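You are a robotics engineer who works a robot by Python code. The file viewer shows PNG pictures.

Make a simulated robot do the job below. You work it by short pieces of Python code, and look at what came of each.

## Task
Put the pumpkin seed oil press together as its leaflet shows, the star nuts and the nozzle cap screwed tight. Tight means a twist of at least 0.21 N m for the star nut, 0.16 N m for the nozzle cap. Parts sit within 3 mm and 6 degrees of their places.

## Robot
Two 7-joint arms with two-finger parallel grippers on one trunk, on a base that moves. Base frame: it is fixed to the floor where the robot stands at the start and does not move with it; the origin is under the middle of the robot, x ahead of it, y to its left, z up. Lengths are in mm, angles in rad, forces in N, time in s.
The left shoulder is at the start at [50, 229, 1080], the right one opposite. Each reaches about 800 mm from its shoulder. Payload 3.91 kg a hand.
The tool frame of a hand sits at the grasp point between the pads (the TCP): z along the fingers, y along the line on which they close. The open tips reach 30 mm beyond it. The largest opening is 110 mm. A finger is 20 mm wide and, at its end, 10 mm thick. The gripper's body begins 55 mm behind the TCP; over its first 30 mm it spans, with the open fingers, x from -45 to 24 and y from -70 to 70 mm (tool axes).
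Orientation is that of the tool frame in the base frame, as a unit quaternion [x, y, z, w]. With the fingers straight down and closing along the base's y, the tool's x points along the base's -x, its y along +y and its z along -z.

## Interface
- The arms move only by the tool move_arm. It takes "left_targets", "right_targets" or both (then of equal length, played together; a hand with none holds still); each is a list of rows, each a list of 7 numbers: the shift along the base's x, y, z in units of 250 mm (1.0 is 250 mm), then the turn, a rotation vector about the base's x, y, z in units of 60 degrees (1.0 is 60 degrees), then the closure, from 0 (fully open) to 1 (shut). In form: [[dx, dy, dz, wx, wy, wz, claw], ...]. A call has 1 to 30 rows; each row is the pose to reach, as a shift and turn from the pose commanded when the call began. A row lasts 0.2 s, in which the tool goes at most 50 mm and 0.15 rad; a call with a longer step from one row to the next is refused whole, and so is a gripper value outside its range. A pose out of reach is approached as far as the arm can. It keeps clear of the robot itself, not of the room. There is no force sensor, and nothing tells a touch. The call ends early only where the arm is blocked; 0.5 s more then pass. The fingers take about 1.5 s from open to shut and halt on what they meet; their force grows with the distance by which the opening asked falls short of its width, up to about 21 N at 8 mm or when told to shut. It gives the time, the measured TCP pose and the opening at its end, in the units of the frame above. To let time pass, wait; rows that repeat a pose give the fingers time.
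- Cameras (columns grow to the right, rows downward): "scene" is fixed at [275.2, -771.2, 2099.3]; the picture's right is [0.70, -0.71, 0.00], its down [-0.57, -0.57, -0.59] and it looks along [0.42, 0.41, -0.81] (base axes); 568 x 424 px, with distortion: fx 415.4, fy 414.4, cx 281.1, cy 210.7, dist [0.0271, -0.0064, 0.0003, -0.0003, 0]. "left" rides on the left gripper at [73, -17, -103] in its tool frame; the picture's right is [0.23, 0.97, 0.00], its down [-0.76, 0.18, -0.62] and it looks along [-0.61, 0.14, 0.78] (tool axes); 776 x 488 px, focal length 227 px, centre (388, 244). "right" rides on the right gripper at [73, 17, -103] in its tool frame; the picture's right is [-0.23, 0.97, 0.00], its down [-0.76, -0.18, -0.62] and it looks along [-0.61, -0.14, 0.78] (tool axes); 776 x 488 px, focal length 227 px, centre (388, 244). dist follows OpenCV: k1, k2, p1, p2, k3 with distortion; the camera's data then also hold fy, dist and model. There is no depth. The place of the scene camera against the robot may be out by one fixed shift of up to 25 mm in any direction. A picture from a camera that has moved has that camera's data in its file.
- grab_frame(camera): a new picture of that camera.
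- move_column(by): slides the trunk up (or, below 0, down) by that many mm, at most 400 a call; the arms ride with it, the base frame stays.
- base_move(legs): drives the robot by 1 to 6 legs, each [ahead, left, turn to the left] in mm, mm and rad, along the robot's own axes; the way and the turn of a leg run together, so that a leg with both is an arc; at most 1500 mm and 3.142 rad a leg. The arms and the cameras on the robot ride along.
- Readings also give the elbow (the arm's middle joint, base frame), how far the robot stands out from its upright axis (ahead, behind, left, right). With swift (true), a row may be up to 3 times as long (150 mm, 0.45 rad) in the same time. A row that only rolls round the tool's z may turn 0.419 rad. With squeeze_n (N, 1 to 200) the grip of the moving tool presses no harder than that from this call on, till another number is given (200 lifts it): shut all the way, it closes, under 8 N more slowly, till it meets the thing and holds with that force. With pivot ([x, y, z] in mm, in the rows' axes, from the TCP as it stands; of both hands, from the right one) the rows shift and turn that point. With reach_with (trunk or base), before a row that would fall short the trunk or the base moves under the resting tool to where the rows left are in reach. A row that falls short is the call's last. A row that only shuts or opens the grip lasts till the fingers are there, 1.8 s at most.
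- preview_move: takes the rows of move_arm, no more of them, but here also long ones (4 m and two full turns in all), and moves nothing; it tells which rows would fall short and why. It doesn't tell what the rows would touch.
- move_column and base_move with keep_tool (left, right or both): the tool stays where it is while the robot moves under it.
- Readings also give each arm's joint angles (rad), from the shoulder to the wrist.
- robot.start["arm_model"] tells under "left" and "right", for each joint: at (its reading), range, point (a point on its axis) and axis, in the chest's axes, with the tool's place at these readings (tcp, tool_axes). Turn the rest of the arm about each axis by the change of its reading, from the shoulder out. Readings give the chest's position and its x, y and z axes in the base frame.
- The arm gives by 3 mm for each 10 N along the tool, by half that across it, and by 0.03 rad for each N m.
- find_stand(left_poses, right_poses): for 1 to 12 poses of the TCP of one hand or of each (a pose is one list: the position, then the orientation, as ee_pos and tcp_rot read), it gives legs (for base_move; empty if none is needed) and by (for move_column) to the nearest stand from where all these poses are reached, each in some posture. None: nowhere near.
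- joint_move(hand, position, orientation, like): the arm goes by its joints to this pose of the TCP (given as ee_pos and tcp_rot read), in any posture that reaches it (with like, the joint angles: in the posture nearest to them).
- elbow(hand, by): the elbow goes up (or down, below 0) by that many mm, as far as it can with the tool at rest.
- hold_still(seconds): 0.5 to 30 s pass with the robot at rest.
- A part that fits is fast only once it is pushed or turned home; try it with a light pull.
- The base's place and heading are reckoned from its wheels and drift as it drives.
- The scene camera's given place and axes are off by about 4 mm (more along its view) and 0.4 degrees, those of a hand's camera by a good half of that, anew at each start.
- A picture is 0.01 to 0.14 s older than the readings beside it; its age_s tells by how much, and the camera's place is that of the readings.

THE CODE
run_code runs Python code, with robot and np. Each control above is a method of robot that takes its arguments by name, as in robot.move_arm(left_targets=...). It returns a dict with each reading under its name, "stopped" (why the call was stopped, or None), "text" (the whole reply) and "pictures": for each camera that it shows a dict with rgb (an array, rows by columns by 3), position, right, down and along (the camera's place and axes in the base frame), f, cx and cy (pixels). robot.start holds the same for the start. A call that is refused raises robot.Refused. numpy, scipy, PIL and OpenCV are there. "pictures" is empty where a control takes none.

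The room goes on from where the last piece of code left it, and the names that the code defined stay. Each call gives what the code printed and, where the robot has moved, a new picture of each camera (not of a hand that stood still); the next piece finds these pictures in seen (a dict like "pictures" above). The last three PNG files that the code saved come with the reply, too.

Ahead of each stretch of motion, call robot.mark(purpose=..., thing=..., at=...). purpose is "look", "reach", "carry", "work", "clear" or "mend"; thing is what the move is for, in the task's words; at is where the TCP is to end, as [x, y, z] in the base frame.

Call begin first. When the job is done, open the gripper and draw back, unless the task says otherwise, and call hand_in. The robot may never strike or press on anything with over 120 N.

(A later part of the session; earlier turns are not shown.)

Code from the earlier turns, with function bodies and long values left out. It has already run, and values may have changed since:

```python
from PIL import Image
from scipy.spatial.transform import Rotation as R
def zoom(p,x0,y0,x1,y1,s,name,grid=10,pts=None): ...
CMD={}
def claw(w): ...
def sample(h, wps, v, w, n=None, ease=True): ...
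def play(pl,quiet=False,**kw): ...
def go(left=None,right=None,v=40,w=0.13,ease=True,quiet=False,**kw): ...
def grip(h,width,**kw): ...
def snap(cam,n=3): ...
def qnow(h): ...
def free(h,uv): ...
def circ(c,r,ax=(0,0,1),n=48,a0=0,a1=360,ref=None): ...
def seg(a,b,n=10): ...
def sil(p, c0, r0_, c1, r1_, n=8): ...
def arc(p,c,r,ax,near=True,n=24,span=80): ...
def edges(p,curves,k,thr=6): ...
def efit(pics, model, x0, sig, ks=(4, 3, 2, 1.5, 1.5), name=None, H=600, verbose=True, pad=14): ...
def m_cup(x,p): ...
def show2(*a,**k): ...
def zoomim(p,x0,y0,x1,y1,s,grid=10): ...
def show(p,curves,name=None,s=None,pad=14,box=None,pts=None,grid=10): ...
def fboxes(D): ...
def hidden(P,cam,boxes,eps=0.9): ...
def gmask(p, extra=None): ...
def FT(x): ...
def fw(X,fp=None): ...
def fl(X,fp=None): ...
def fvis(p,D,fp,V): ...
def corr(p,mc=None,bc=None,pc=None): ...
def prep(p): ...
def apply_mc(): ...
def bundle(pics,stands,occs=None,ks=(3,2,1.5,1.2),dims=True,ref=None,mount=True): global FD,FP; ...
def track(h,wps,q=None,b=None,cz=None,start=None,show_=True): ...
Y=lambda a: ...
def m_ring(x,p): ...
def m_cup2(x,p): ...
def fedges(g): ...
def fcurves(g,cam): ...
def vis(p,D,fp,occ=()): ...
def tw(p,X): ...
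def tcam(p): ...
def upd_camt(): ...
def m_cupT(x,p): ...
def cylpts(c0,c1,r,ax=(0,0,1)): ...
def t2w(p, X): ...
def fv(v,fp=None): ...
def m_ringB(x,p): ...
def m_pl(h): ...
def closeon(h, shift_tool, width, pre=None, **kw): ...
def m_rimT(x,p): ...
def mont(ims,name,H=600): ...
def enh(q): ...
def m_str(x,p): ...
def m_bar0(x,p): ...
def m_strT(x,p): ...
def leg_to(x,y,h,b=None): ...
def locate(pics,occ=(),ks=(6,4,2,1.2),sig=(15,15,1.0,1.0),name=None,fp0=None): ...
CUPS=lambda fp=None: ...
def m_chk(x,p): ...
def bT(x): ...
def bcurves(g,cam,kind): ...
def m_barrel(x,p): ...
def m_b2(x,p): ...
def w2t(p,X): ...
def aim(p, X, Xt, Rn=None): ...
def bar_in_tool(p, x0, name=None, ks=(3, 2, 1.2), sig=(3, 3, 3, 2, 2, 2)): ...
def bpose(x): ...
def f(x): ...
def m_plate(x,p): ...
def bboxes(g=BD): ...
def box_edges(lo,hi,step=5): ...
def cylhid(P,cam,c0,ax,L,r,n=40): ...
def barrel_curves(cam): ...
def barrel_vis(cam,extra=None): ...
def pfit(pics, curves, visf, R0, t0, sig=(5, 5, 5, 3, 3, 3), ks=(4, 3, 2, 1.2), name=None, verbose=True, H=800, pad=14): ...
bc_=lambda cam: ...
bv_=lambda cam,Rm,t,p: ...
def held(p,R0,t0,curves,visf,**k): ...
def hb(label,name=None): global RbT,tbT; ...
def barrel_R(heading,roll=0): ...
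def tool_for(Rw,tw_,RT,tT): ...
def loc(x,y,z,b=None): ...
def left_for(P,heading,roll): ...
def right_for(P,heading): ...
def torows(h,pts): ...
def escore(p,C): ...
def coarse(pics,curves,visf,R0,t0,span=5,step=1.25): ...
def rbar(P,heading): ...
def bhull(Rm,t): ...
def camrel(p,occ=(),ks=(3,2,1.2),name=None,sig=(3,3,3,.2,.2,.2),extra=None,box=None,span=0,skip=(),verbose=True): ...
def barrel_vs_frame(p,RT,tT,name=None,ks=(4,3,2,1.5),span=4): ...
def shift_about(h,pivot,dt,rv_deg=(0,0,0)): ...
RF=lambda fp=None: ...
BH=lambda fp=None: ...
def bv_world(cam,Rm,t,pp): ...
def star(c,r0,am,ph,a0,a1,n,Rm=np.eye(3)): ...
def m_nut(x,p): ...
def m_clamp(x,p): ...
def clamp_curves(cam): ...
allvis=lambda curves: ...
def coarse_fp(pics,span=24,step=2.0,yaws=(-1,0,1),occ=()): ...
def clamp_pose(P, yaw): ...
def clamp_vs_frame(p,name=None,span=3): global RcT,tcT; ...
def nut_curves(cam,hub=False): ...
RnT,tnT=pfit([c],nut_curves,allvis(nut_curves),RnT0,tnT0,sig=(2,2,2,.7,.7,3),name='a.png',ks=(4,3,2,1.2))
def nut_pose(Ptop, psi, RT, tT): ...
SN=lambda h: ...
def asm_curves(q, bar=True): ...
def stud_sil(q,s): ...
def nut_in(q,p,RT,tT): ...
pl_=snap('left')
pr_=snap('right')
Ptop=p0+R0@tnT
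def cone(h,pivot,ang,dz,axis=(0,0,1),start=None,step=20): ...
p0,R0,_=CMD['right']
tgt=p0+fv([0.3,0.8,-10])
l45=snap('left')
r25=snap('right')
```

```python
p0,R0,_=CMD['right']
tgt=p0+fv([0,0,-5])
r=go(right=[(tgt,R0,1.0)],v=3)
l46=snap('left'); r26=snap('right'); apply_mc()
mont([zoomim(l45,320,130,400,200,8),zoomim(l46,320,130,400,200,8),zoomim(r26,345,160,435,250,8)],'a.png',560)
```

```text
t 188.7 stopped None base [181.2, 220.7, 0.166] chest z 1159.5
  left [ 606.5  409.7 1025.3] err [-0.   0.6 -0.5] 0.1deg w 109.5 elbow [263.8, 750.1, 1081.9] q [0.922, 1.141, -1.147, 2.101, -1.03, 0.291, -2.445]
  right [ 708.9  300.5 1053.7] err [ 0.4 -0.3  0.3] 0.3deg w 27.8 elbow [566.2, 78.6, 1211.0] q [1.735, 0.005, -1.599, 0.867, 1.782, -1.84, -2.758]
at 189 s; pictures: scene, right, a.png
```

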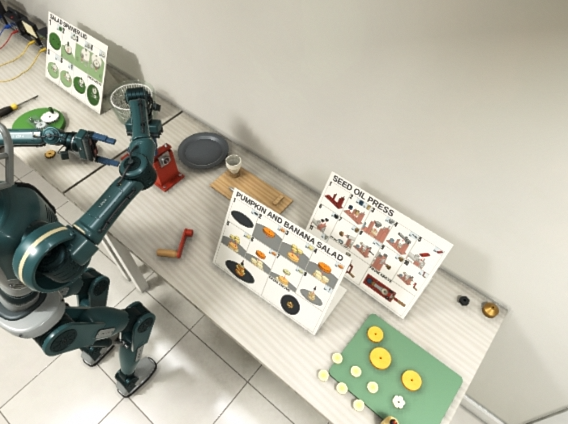

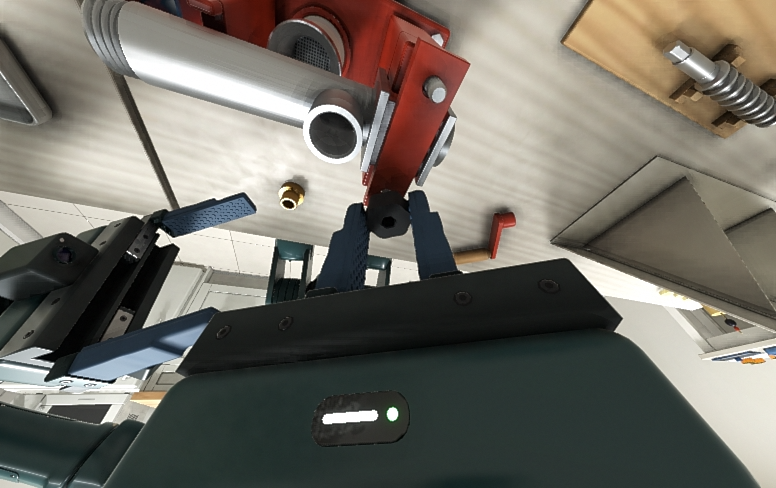

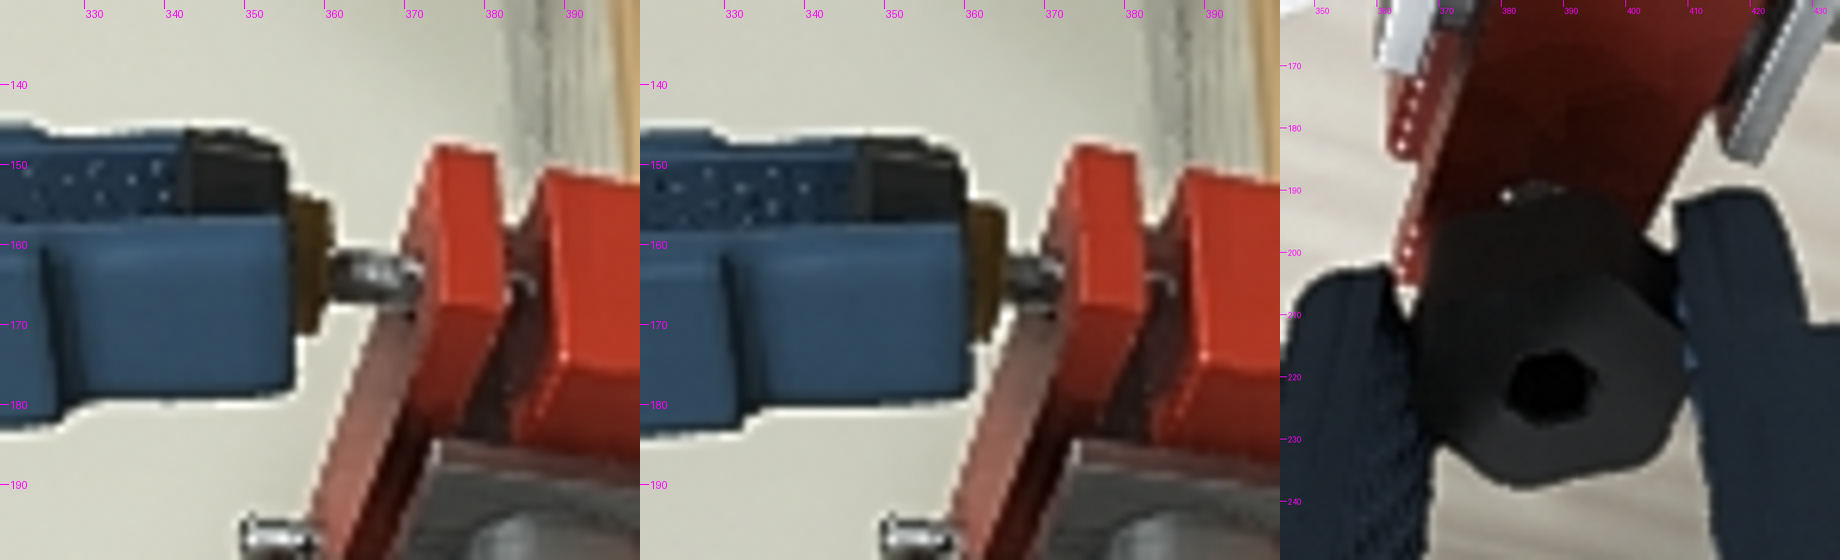

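```python
p0,R0,_=CMD['right']
tgt=p0+fv([0,0,-2.5])
r=go(right=[(tgt,R0,1.0)],v=3)
l47=snap('left'); r27=snap('right'); apply_mc()
mont([zoomim(l46,335,135,390,190,12),zoomim(l47,335,135,390,190,12),zoomim(r27,345,160,435,250,8)],'a.png',600)
```

```text
t 189.5 stopped None base [181.2, 220.7, 0.166] chest z 1159.5
  left [ 606.5  409.7 1025.3] err [-0.   0.6 -0.5] 0.1deg w 109.5 elbow [263.8, 750.1, 1081.9] q [0.922, 1.141, -1.147, 2.101, -1.03, 0.291, -2.445]
  right [ 708.4  301.1 1049.9] err [-0.1  0.3 -1. ] 0.2deg w 27.8 elbow [566.5, 75.7, 1209.6] q [1.731, 0.005, -1.6, 0.869, 1.778, -1.836, -2.758]
at 190 s; pictures: scene, a.png
```

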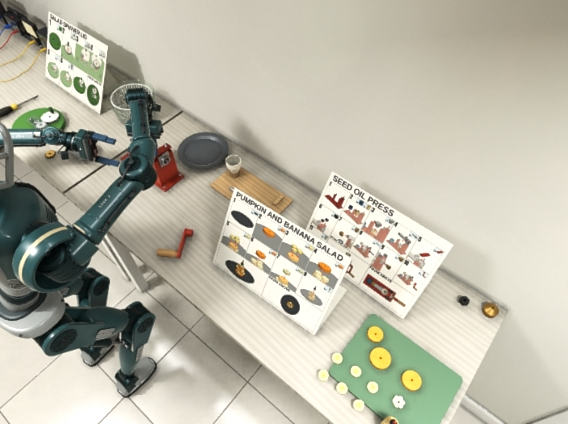

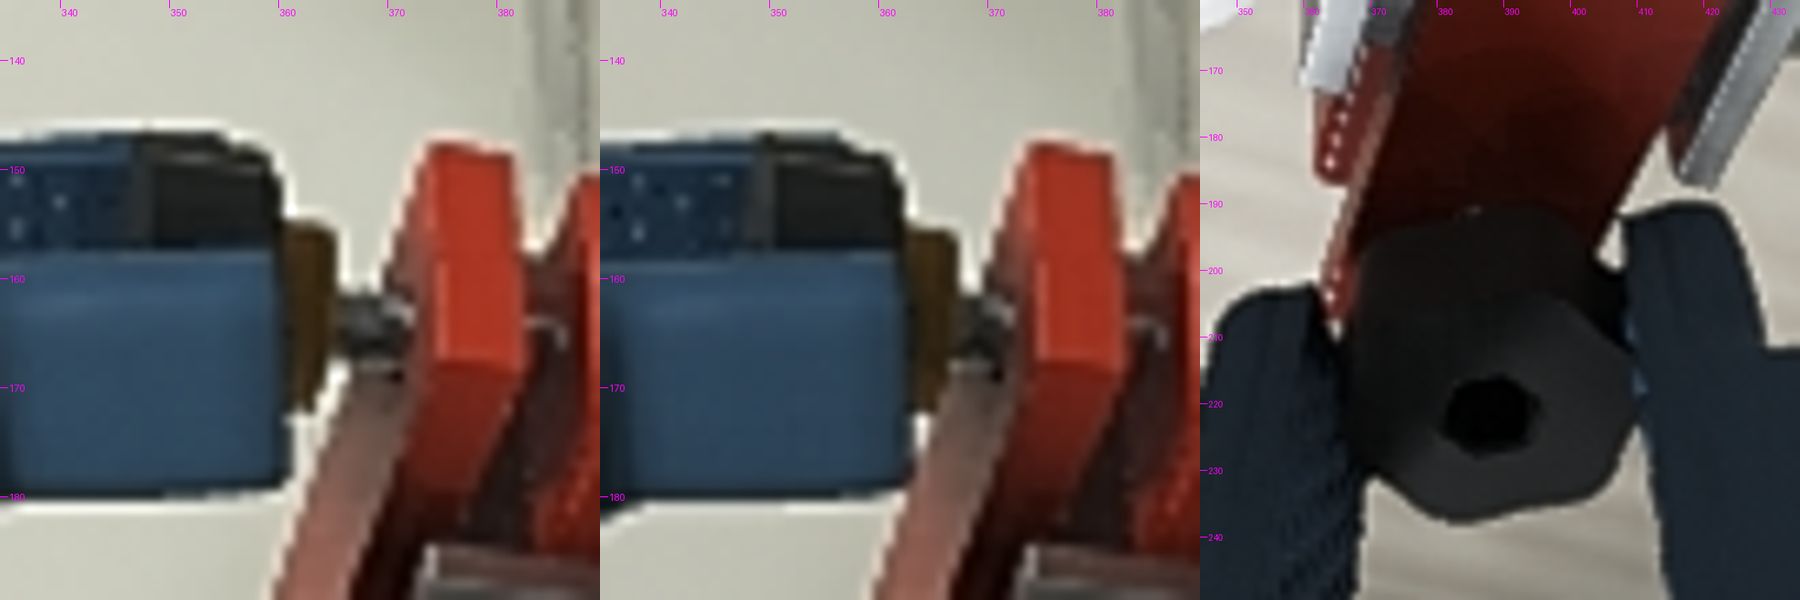

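```python
p0,R0,_=CMD['right']
tgt=p0+fv([0,0,-3])
r=go(right=[(tgt,R0,1.0)],v=3)
l48=snap('left'); r28=snap('right'); apply_mc()
mont([zoomim(l47,335,135,390,190,12),zoomim(l48,335,135,390,190,12),zoomim(r28,345,160,435,250,8)],'a.png',600)
```

```text
t 190.1 stopped None base [181.3, 220.7, 0.166] chest z 1159.6
  left [ 606.7  409.8 1025.3] err [ 0.2  0.7 -0.5] 0.1deg w 109.5 elbow [263.8, 750.1, 1081.9] q [0.922, 1.141, -1.147, 2.101, -1.03, 0.291, -2.445]
  right [ 708.9  299.2 1049.9] err [ 0.4 -1.6  2. ] 0.4deg w 27.8 elbow [570.4, 75.6, 1208.8] q [1.73, 0.009, -1.6, 0.876, 1.775, -1.833, -2.754]
at 190 s; pictures: scene, a.png
```

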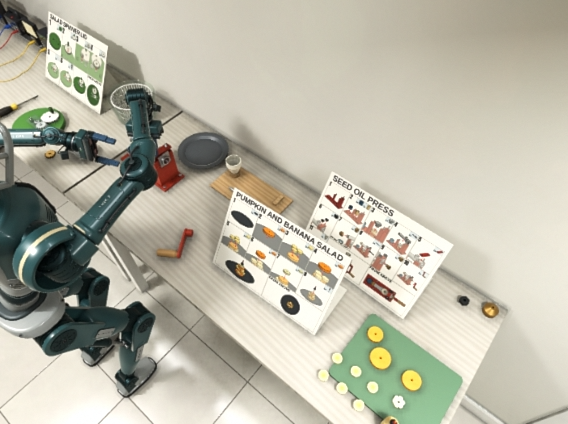

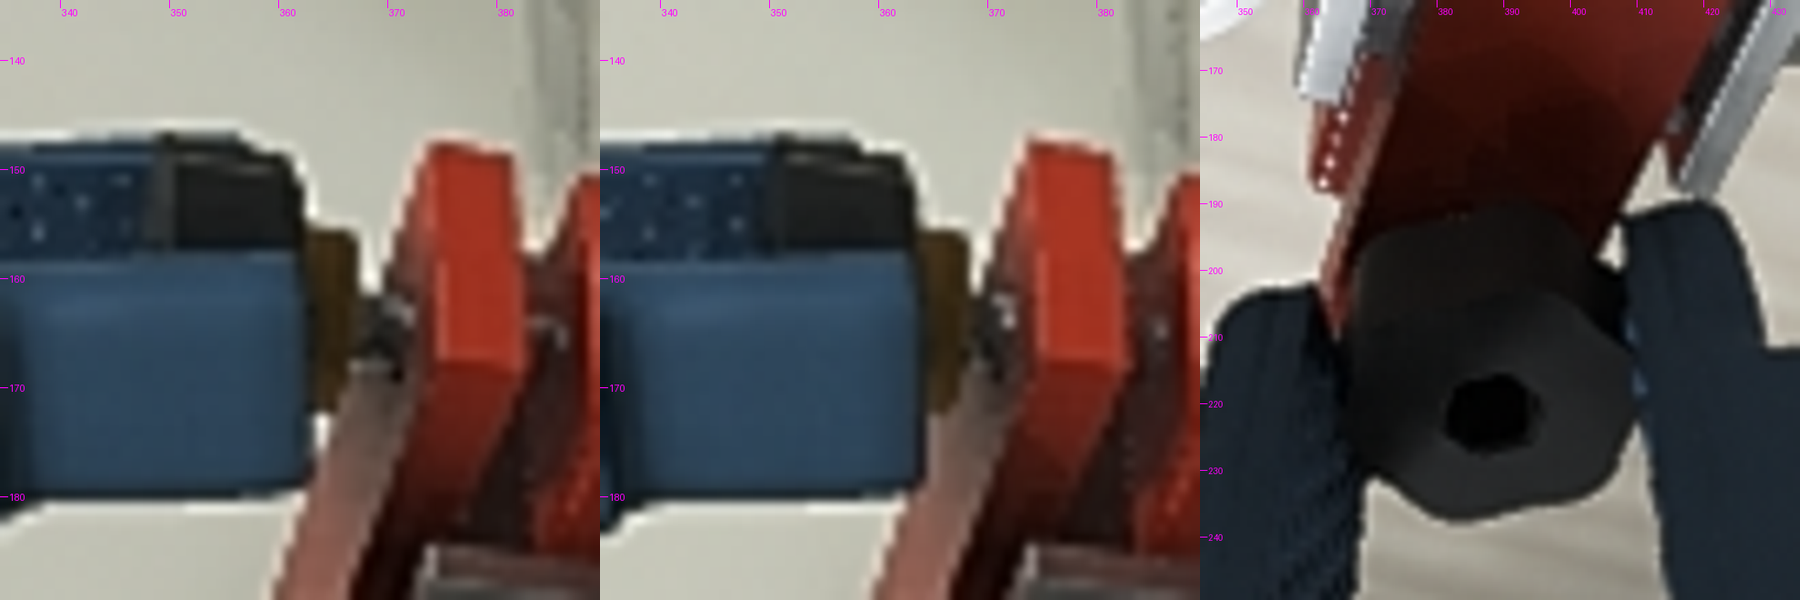

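```python
p0,R0,_=CMD['right']
Ptop=p0+R0@tnT
w_=cone('right',Ptop,-160,-0.8,step=8)
robot.mark(purpose='work',thing='star nut',at=[float(x) for x in w_[-1][0]])
r=go(right=[(a,b,1.0) for a,b in w_],w=0.14)
l49=snap('left'); r29=snap('right'); apply_mc()
mont([zoomim(l48,335,135,390,190,12),zoomim(l49,335,135,390,190,12),zoomim(r29,345,160,435,250,8)],'a.png',600)
```

```text
t 194.8 stopped None base [181.3, 220.6, 0.164] chest z 1157.2
  left [ 605.5  409.4 1025.3] err [-1.   0.3 -0.5] 0.4deg w 109.5 elbow [266.7, 749.1, 1075.9] q [0.932, 1.143, -1.15, 2.105, -1.033, 0.293, -2.433]
  right [ 703.   293.9 1048.5] err [ 2.7 -1.4  1.4] 0.3deg w 27.8 elbow [571.2, -14.6, 1240.3] q [1.85, 0.298, -1.733, 1.4, 1.798, -1.356, 0.237]
at 195 s; pictures: scene, right, a.png
```

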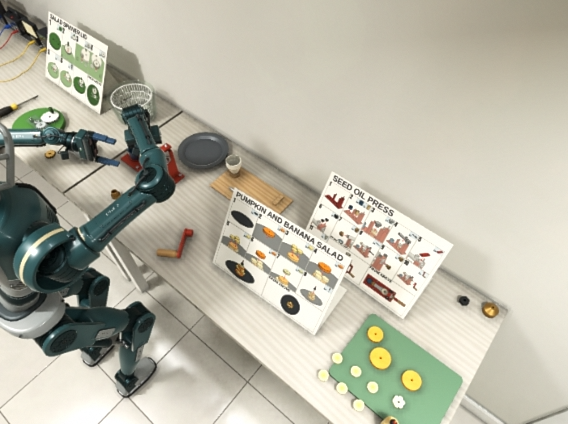

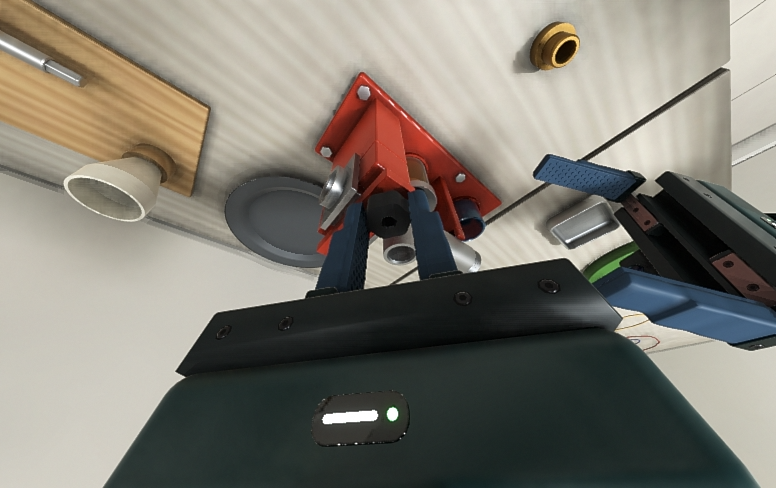

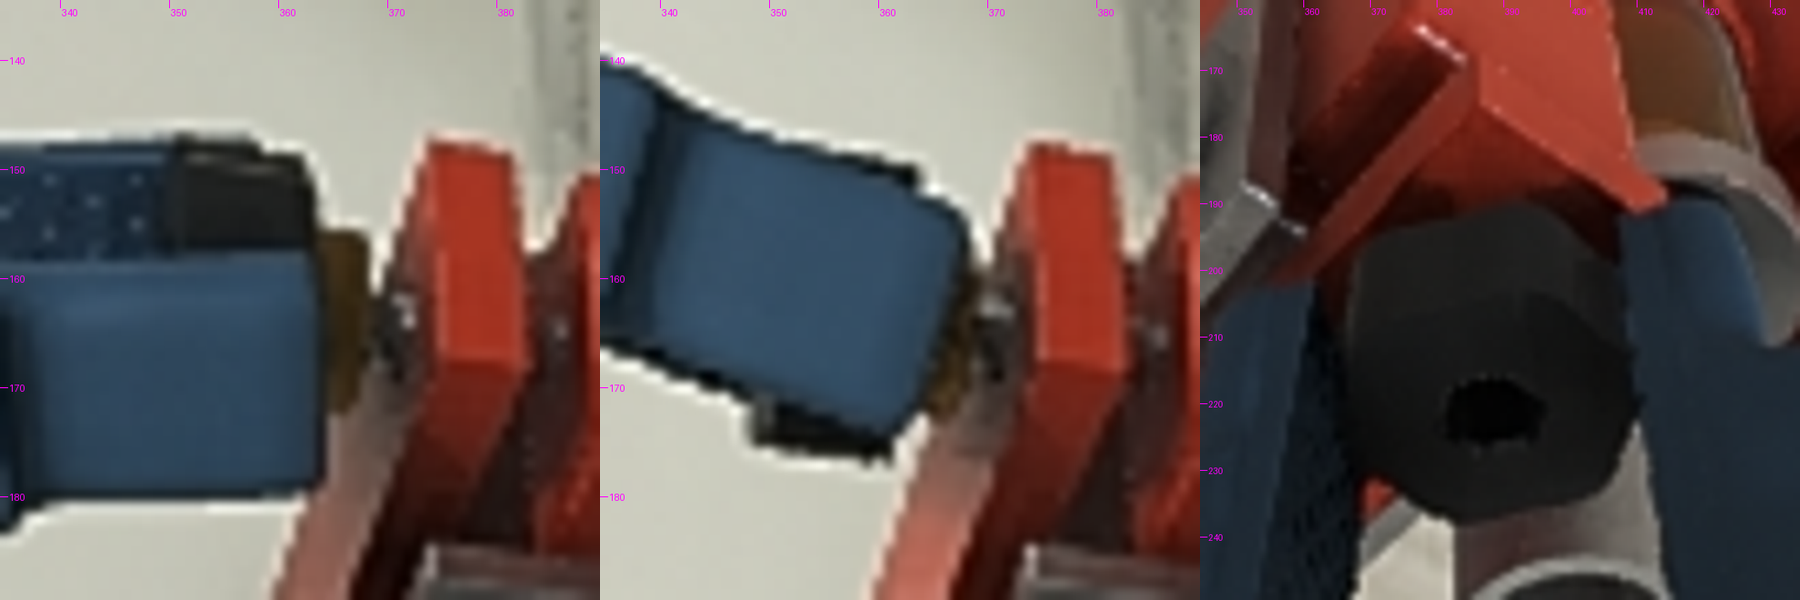

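```python
for p in (r27,r28,r29):
    Rn_,tn_=held(p,RnT,tnT,nut_curves,allvis(nut_curves),sig=(2,2,2,3,3,15),ks=(3,2,1.2),name='b.png' if p is r29 else None)
    print(tn_, R.from_matrix(RnT.T@Rn_).as_rotvec(degrees=True))
def enh(p,g=2.5):
    q=dict(p); q['rgb']=np.clip(p['rgb']*g,0,255); return q
mont([zoomim(enh(r28),355,180,420,245,10),zoomim(enh(r29),355,180,420,245,10)],'a.png',650)
```

```text
pfit d [-0.07, -1.2, 1.46, -1.85, 0.57, -0.78] sd [0.31, 0.68, 0.94, 1.68, 1.67, 2.1] med 0.14 n 32
[-1.1 -1.2 13.6] [-1.9  0.6 -0.8]
pfit d [-0.2, -1.19, 1.04, -1.21, -0.22, -0.24] sd [0.27, 0.65, 0.93, 1.73, 1.64, 1.84] med 0.12 n 33
[-1.  -1.1 14. ] [-1.2 -0.2 -0.2]
pfit d [-0.18, -0.9, 0.38, 1.41, -0.29, 0.38] sd [0.27, 0.48, 0.69, 1.48, 1.79, 1.61] med 0.11 n 41
[-1.2 -1.1 14.7] [ 1.4 -0.3  0.4]
at 195 s; pictures: b.png, a.png
```

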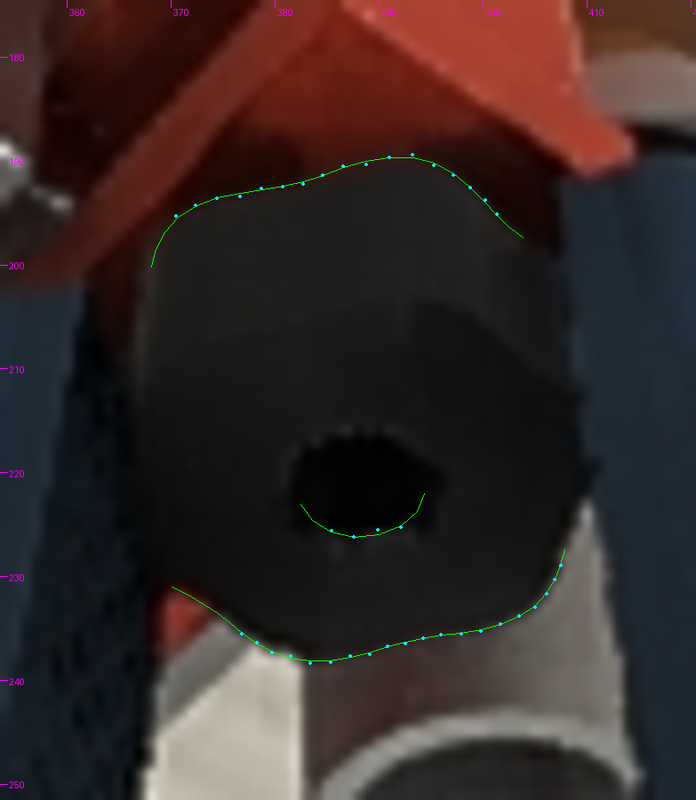

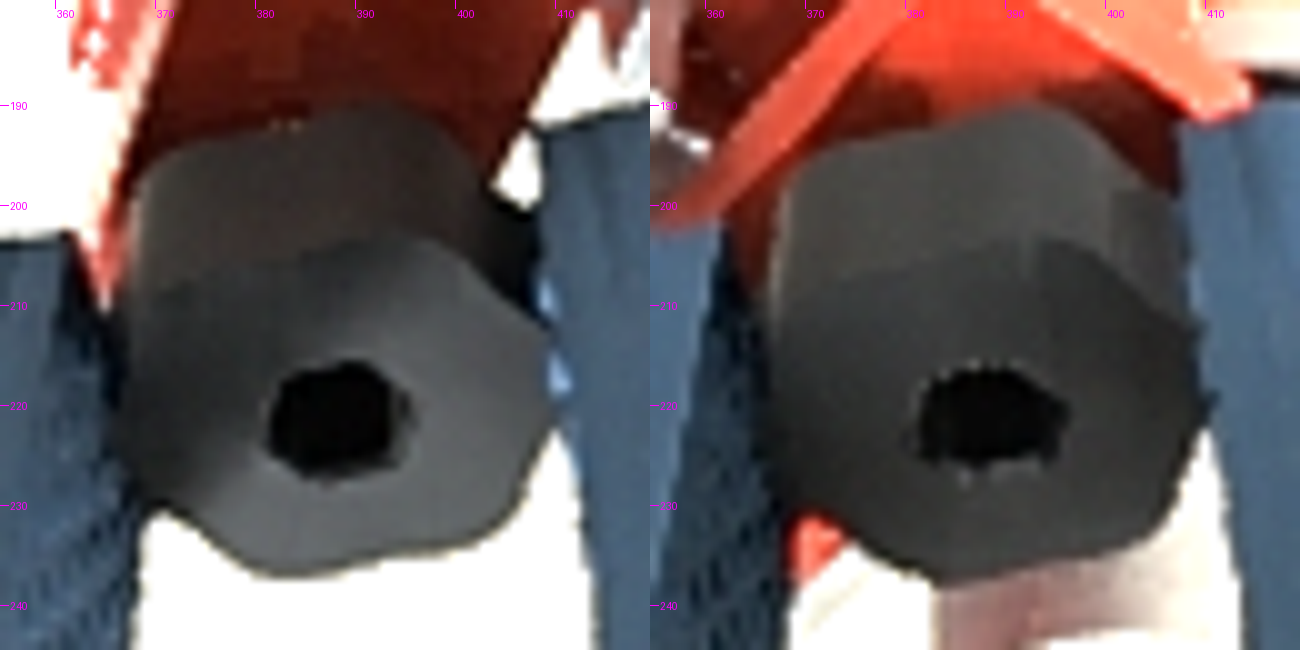

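```python
p0,R0,_=CMD['right']
p1=p0+np.array([2.2,-1.4,0])
tn2=np.array([-1.6,0,14.8])
Ptop=p1+R0@tn2
print(Ptop)
w_=cone('right',Ptop,-164,-0.8,step=8,start=(p1,R0))
robot.mark(purpose='work',thing='star nut',at=[float(x) for x in w_[-1][0]])
r=go(right=[(a,b,1.0) for a,b in w_],w=0.14)
l50=snap('left'); r30=snap('right'); apply_mc()
mont([zoomim(l48,335,135,390,190,12),zoomim(l50,335,135,390,190,12),zoomim(enh(r30,2),345,160,435,250,8)],'a.png',600)
Rn_,tn_=held(r30,RnT,tnT,nut_curves,allvis(nut_curves),sig=(2,2,2,3,3,15),ks=(3,2,1.2))
print(tn_, R.from_matrix(RnT.T@Rn_).as_rotvec(degrees=True))
```

```text
[ 704.8  297.7 1032.9]
t 199.6 stopped None base [181.2, 220.6, 0.166] chest z 1157.9
  left [ 606.9  408.7 1024.5] err [ 0.4 -0.4 -1.3] 0.2deg w 109.5 elbow [266.7, 749.1, 1075.9] q [0.929, 1.143, -1.148, 2.103, -1.031, 0.293, -2.436]
  right [ 707.2  301.5 1047. ] err [ 1.2 -0.4  0.7] 0.3deg w 27.8 elbow [551.6, 82.8, 1255.7] q [1.92, -0.031, -1.972, 0.956, 2.042, -1.644, 2.906]
pfit d [-0.11, -0.86, 0.77, 0.38, -0.04, 1.82] sd [0.3, 0.62, 0.97, 1.95, 1.85, 1.71] med 0.08 n 35
[-1.3 -1.2 14.3] [ 0.4 -0.   1.8]
at 200 s; pictures: scene, right, a.png
```

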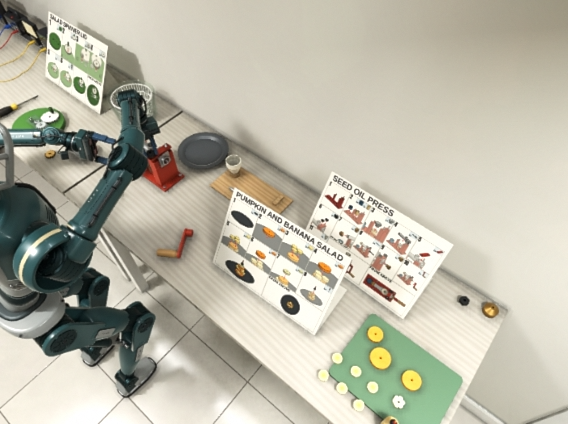

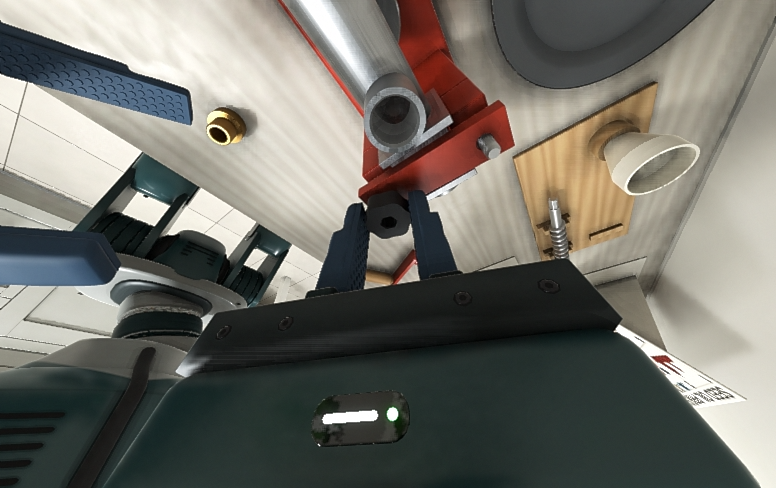

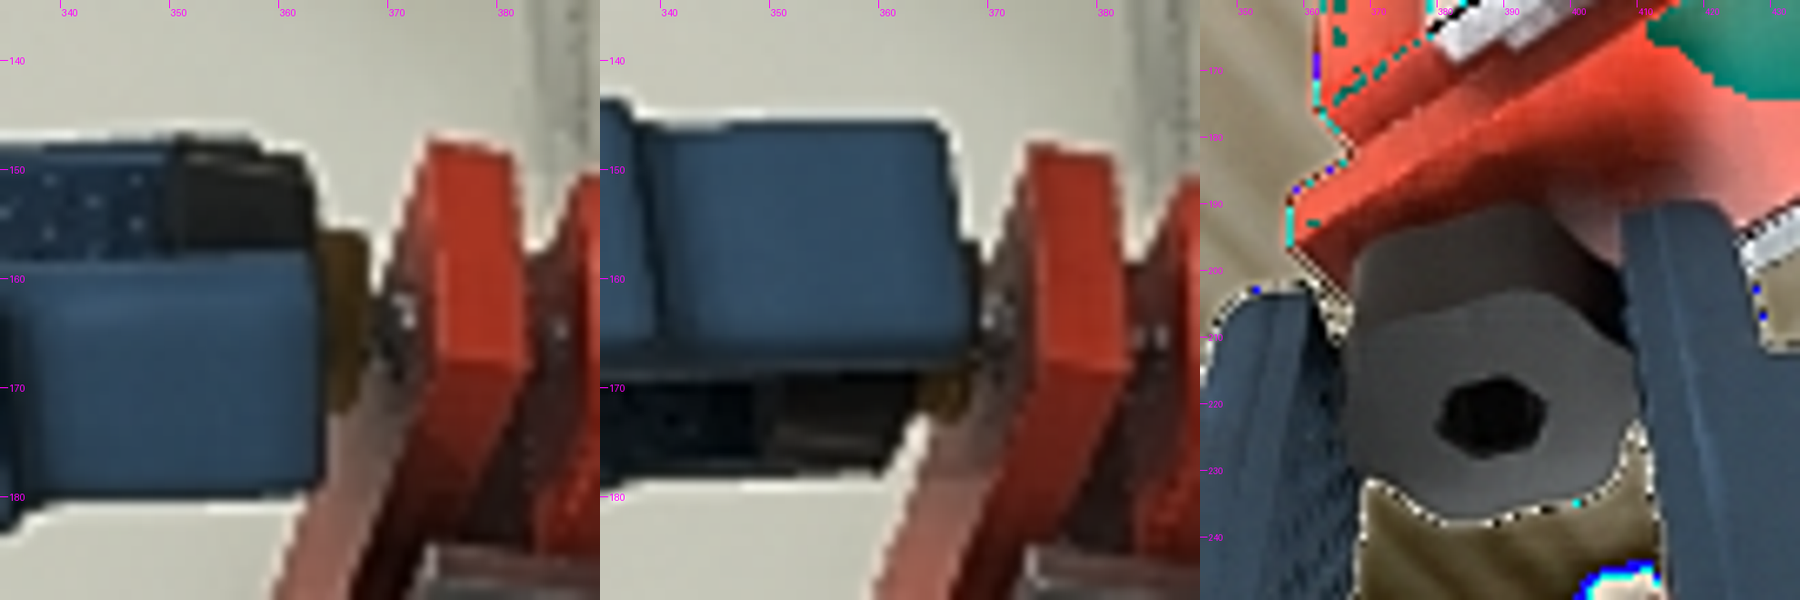

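```python
def enh(p,g=2.5):
    q=dict(p); q['rgb']=np.clip(p['rgb'].astype(float)*g,0,255); return q
est=[tw(p,tn2) for p in (r26,r27,r28,r29,r30)]
print(np.array(est)); AX=np.mean(est,0); print(AX, SN(178))
def yaw_of(Rm):
    return np.degrees(np.arctan2(-Rm[1,0],-Rm[0,0]))
print(yaw_of(CMD['right'][1]), yaw_of(Y(30)))
P=np.array([AX[0],AX[1],1046.])
track('right',[(P,Y(-106))]+[(P,Y(a)) for a in (-30,50,130,210,225,232)])
```

```text
[[ 705.5  297.7 1039.5]
 [ 705.   298.3 1035.7]
 [ 705.5  296.4 1035.7]
 [ 705.4  297.6 1034.3]
 [ 706.1  297.2 1032.8]]
[ 705.5  297.4 1035.6] [ 703.7  298.  1031.8]
-106.01371606796904 29.999999999999996
right [ 705.5  297.4 1046. ] [1.93, 0.11, -1.92, 1.16, 2.03, -1.45, 2.97] err 0.0 elbow [ 559.2   36.1 1261.9]
right [ 705.5  297.4 1046. ] [1.87, 0.13, -1.8, 1.16, 1.92, -1.52, 1.67] err 0.0 elbow [ 565.4   31.6 1244.2]
right [ 705.5  297.4 1046. ] [1.81, 0.14, -1.71, 1.16, 1.83, -1.58, 0.29] err 0.0 elbow [ 569.5   29.3 1229.4]
right [ 705.5  297.4 1046. ] [1.77, 0.15, -1.64, 1.16, 1.77, -1.62, -1.09] err 0.0 elbow [ 572.1   28.5 1217.9]
right [ 705.5  297.4 1046. ] [1.74, 0.15, -1.58, 1.16, 1.72, -1.65, -2.48] err 0.0 elbow [ 573.6   28.6 1209.2]
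right [ 705.5  297.4 1046. ] [1.73, 0.15, -1.57, 1.16, 1.71, -1.66, -2.75] err 0.0 elbow [ 573.9   28.6 1207.8]
right [ 705.5  297.4 1046. ] [1.73, 0.15, -1.57, 1.16, 1.71, -1.66, -2.87] err 0.0 elbow [ 574.    28.6 1207.2]
at 200 s; pictures: none, as the robot has not moved
```

```python
def rollrows(h,P,R0,ang,dP=(0,0,0),c0=1.0,c1=None,wmax=0.40,axis=None):
    # rows that roll about the tool's z by ang (deg), eased at both ends
    tot=abs(np.radians(ang))/wmax; ramp=min(1.5,tot); N=int(np.ceil(tot+ramp)); t=np.arange(1,N+1)/N*(tot+ramp)
    s=np.where(t<ramp,t*t/(2*ramp),np.where(t>tot,tot-(tot+ramp-t)**2/(2*ramp),t-ramp/2))/tot
    c1=c0 if c1 is None else c1
    return [(np.array(P,float)+np.array(dP,float)*a,R0@R.from_rotvec([0,0,np.radians(ang)*a]).as_matrix(),c0+(c1-c0)*a) for a in s]
P=np.array([705.4,297.4,1046.])
robot.mark(purpose='work',thing='star nut',at=[float(x) for x in P])
grip('right',40)
c=claw(40)
pts=sample('right',[(P,Y(-96),c)],40,0.13,ease=False)
pts+=rollrows('right',P,Y(-96),-(228+96),c0=c)
print(len(pts),yaw_of(pts[-1][1]))
r=play({'right':pts})
l51=snap('left'); r31=snap('right'); apply_mc()
mont([zoomim(l48,335,135,390,190,12),zoomim(l51,335,135,390,190,12),zoomim(enh(r31,2),345,160,435,250,8)],'a.png',600)
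```

```text
t 200.1 stopped None base [181.2, 220.7, 0.166] chest z 1157.8
  left [ 607.   408.9 1024.5] err [ 0.5 -0.2 -1.3] 0.2deg w 109.5 elbow [266.7, 749.1, 1075.9] q [0.929, 1.143, -1.148, 2.103, -1.031, 0.293, -2.436]
  right [ 706.2  301.5 1044.6] err [ 0.2 -0.4 -1.7] 0.4deg w 40.1 elbow [552.1, 84.7, 1256.9] q [1.918, -0.033, -1.974, 0.962, 2.042, -1.641, 2.911]
18 -132.0
t 204.1 stopped None base [181.2, 220.7, 0.166] chest z 1164.3
  left [ 607.   408.9 1024.3] err [ 0.5 -0.2 -1.5] 0.2deg w 109.5 elbow [263.4, 751.0, 1082.3] q [0.902, 1.136, -1.14, 2.096, -1.021, 0.291, -2.468]
  right [ 704.   296.4 1045.1] err [-1.4 -1.  -0.9] 0.4deg w 40.1 elbow [576.3, 27.1, 1206.6] q [1.702, 0.168, -1.548, 1.183, 1.676, -1.663, -2.794]
at 204 s; pictures: scene, right, a.png
```

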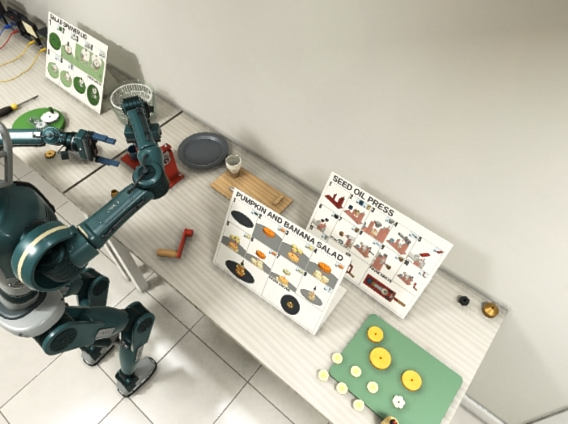

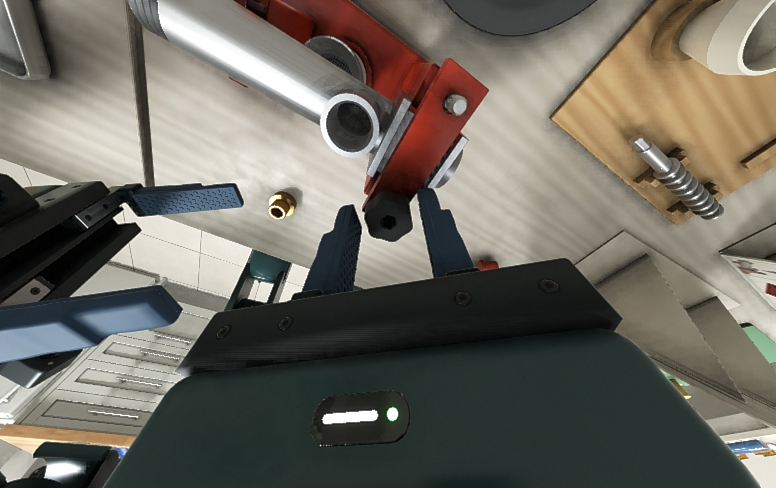

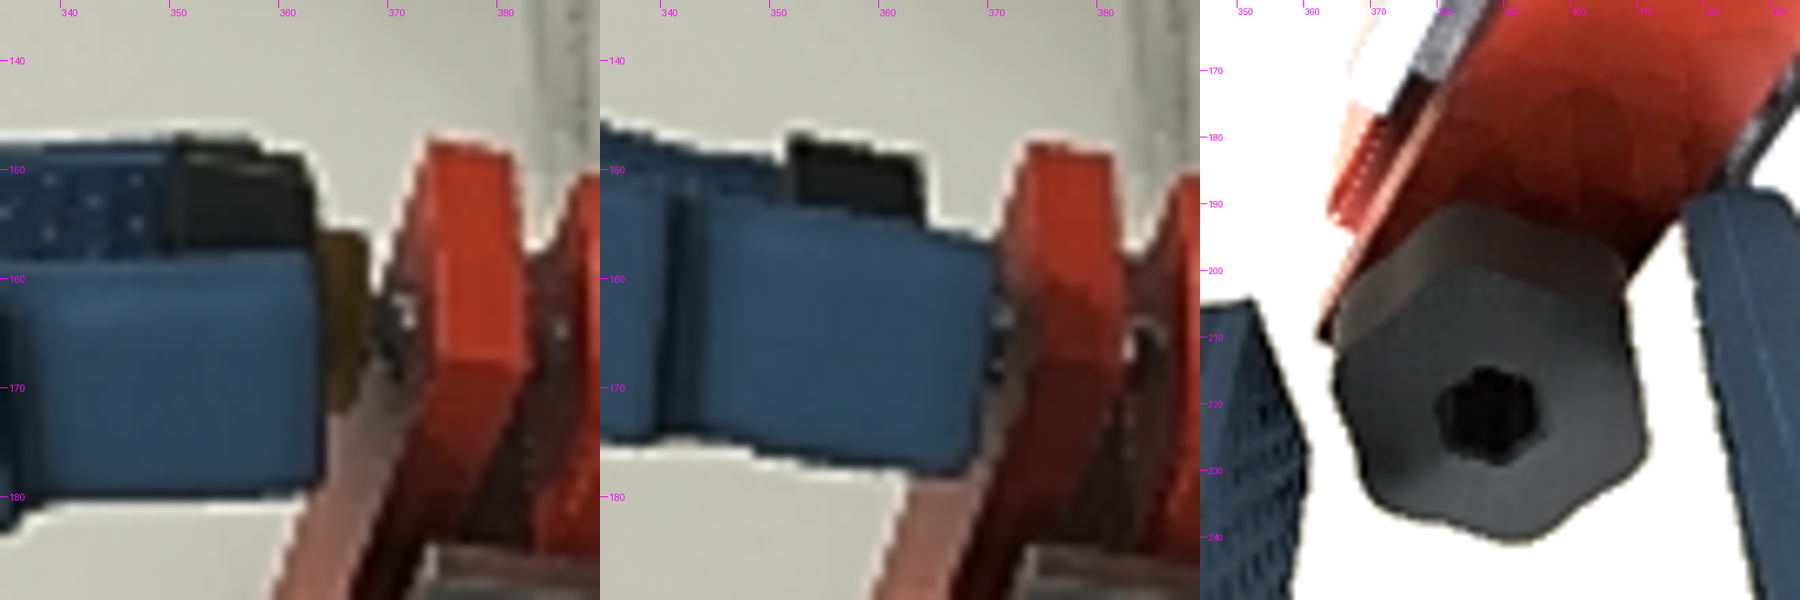

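```python
def nutfit(p,t0=(0,-1.1,14.),name=None,R00=None):
    R00=np.array([[0,-1,0],[-1,0,0],[0,0,-1.]]) if R00 is None else R00
    q=tcam(p); best=None
    for ph in range(-30,30,4):
        Rm=R00@R.from_euler('z',ph,degrees=True).as_matrix()
        cam=(q['position']-np.array(t0))@Rm
        s=max(escore(q,[c@Rm.T+np.array(t0)+d for c in nut_curves(cam)]) for d in ([0,0,0],[1,0,0],[-1,0,0],[0,1,0],[0,-1,0]))
        if best is None or s>best[0]: best=(s,ph,Rm)
    Rn_,tn_=held(p,best[2],np.array(t0,float),nut_curves,allvis(nut_curves),sig=(3,3,3,1,1,15),ks=(3,2,1.2),name=name,H=500)
    rv=R.from_matrix(R00.T@Rn_).as_rotvec(degrees=True); print('nut in tool',tn_,'turn',rv)
    return Rn_,tn_
nutfit(r31,name='b.png');
```

```text
pfit d [0.03, -1.29, 3.26, 0.03, -0.26, -0.77] sd [0.17, 0.3, 0.44, 0.92, 0.93, 1.21] med 0.08 n 42
nut in tool [ 1.1 -0.5 10.7] turn [ -0.   -0.3 -30.8]
at 204 s; pictures: b.png
```

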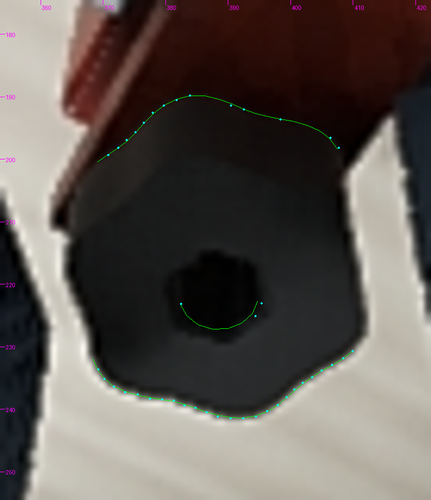

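```python
r=closeon('right',[0.7,0.4,-2.5],0)
r32=snap('right'); apply_mc(); Ra,ta=nutfit(r32,t0=(0.4,-1.1,13))
p0,R0,_=CMD['right']
r=play({'right':rollrows('right',p0,R0,164,dP=(0,0,-0.7),wmax=0.3)})
r33=snap('right'); l52=snap('left'); apply_mc(); Rb,tb=nutfit(r33,t0=ta)
mont([zoomim(l52,335,135,390,190,12),zoomim(enh(r32,2),345,160,435,250,8),zoomim(enh(r33,2),345,160,435,250,8)],'a.png',600)
```

```text
t 205.3 stopped None base [181.2, 220.7, 0.166] chest z 1164.3
  left [ 607.2  408.9 1024.4] err [ 0.7 -0.2 -1.4] 0.2deg w 109.5 elbow [263.4, 751.0, 1082.3] q [0.902, 1.136, -1.14, 2.096, -1.021, 0.291, -2.468]
  right [ 706.3  296.4 1047.8] err [ 0.1 -1.3 -0.7] 0.2deg w 27.9 elbow [576.2, 29.7, 1208.4] q [1.705, 0.164, -1.546, 1.176, 1.677, -1.669, -2.796]
pfit d [0.11, 0.36, -0.22, -0.28, 0.03, -2.44] sd [0.2, 0.39, 0.58, 0.97, 0.99, 1.67] med 0.14 n 31
nut in tool [ 0.1 -1.4 13.2] turn [ -0.3   0.1 -28.4]
t 208.1 stopped None base [181.2, 220.7, 0.166] chest z 1164.2
  left [ 607.1  408.6 1024.5] err [ 0.6 -0.5 -1.3] 0.3deg w 109.5 elbow [263.4, 751.0, 1082.3] q [0.904, 1.136, -1.14, 2.096, -1.021, 0.291, -2.468]
  right [ 706.4  296.8 1047.1] err [ 0.2 -0.9 -0.7] 0.3deg w 27.9 elbow [572.1, 30.6, 1220.5] q [1.754, 0.162, -1.628, 1.176, 1.749, -1.62, 0.061]
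pfit d [0.98, -1.42, 2.59, -0.51, -0.06, 1.16] sd [0.25, 0.4, 0.69, 0.92, 0.93, 0.0] med 0.25 n 38
nut in tool [ 1.9 -1.5 10.6] turn [ -0.5   0.1 -28.8]
at 208 s; pictures: scene, right, a.png
```

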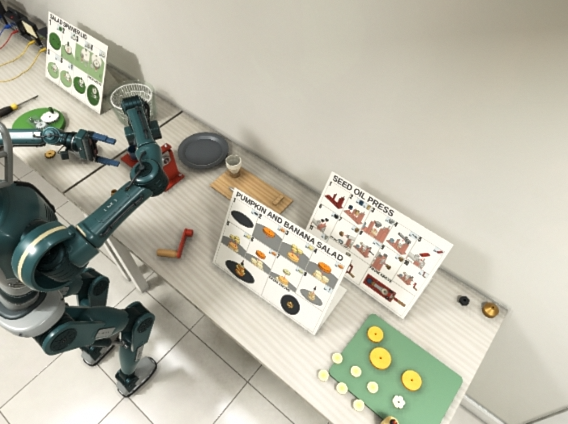

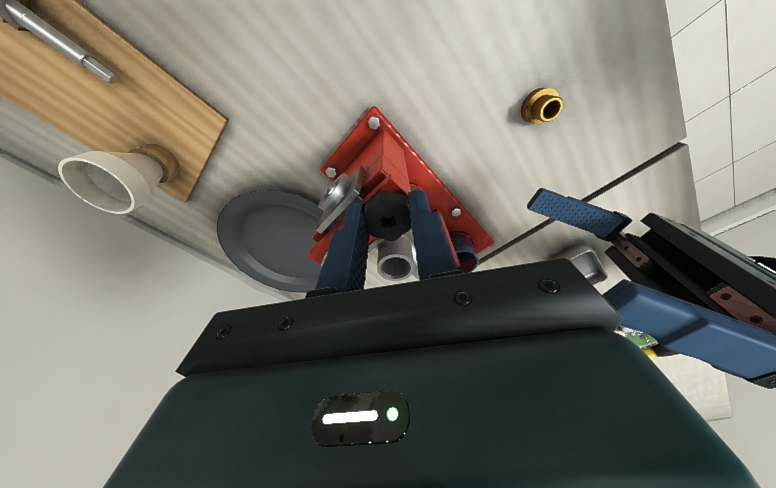

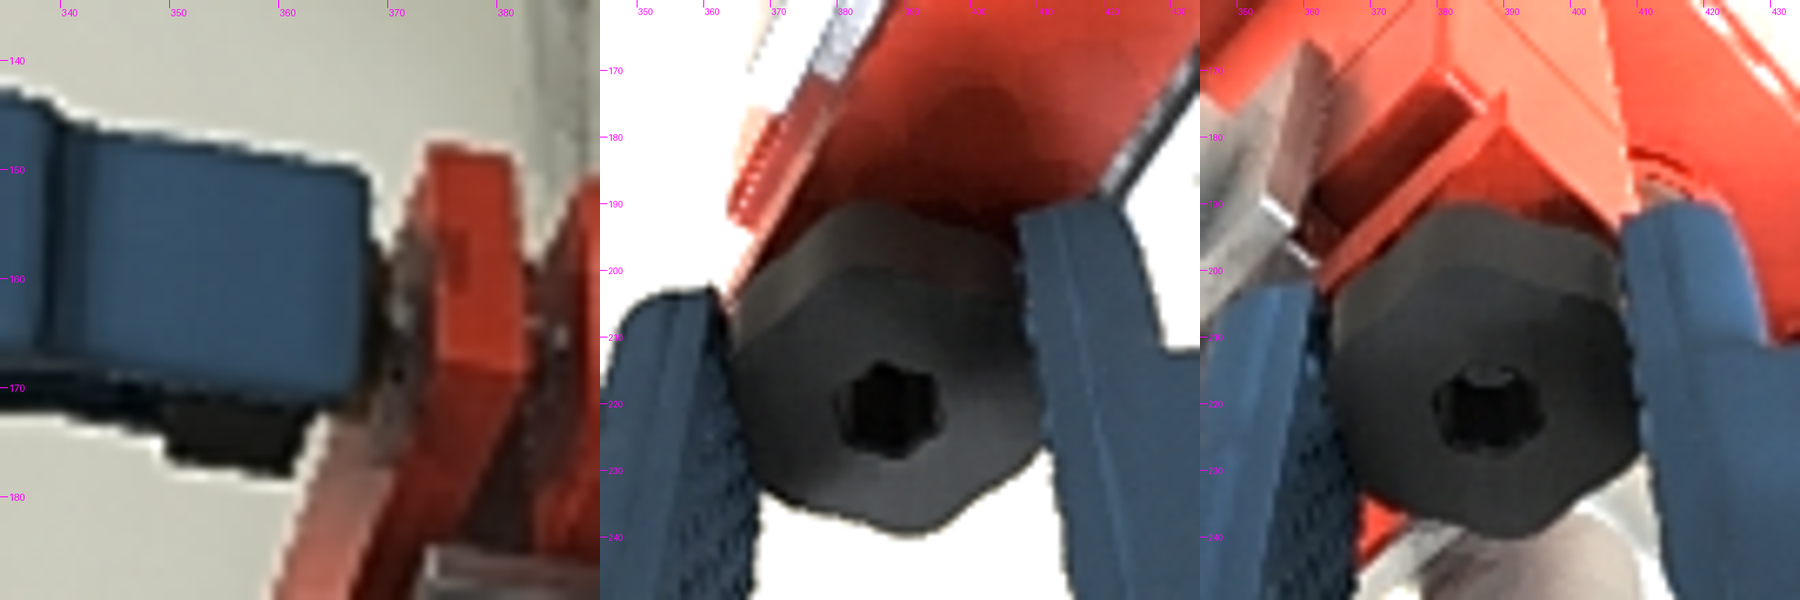

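```python
p0,R0,_=CMD['right']
r=play({'right':rollrows('right',p0,R0,163,dP=(0,0,-0.7),wmax=0.3)})
r34=snap('right'); l53=snap('left'); apply_mc(); Rb,tb=nutfit(r34,t0=ta)
mont([zoomim(l53,335,135,390,190,12),zoomim(enh(r33,2),345,160,435,250,8),zoomim(enh(r34,2),345,160,435,250,8)],'a.png',600)
```

```text
t 210.6 stopped None base [181.2, 220.6, 0.164] chest z 1164.8
  left [ 607.2  408.3 1024.5] err [ 0.7 -0.8 -1.3] 0.2deg w 109.5 elbow [266.2, 747.9, 1081.8] q [0.908, 1.138, -1.141, 2.098, -1.023, 0.291, -2.463]
  right [ 706.5  297.  1046.6] err [ 0.3 -0.7 -0.5] 0.2deg w 27.9 elbow [563.0, 30.8, 1252.8] q [1.876, 0.145, -1.834, 1.178, 1.936, -1.496, 2.875]
pfit d [-0.11, -0.22, 0.1, -0.08, -0.07, -1.17] sd [0.21, 0.28, 0.48, 0.95, 0.98, 1.26] med 0.09 n 36
nut in tool [ 0.3 -1.2 13.1] turn [ -0.1  -0.1 -31.2]
at 211 s; pictures: scene, right, a.png
```

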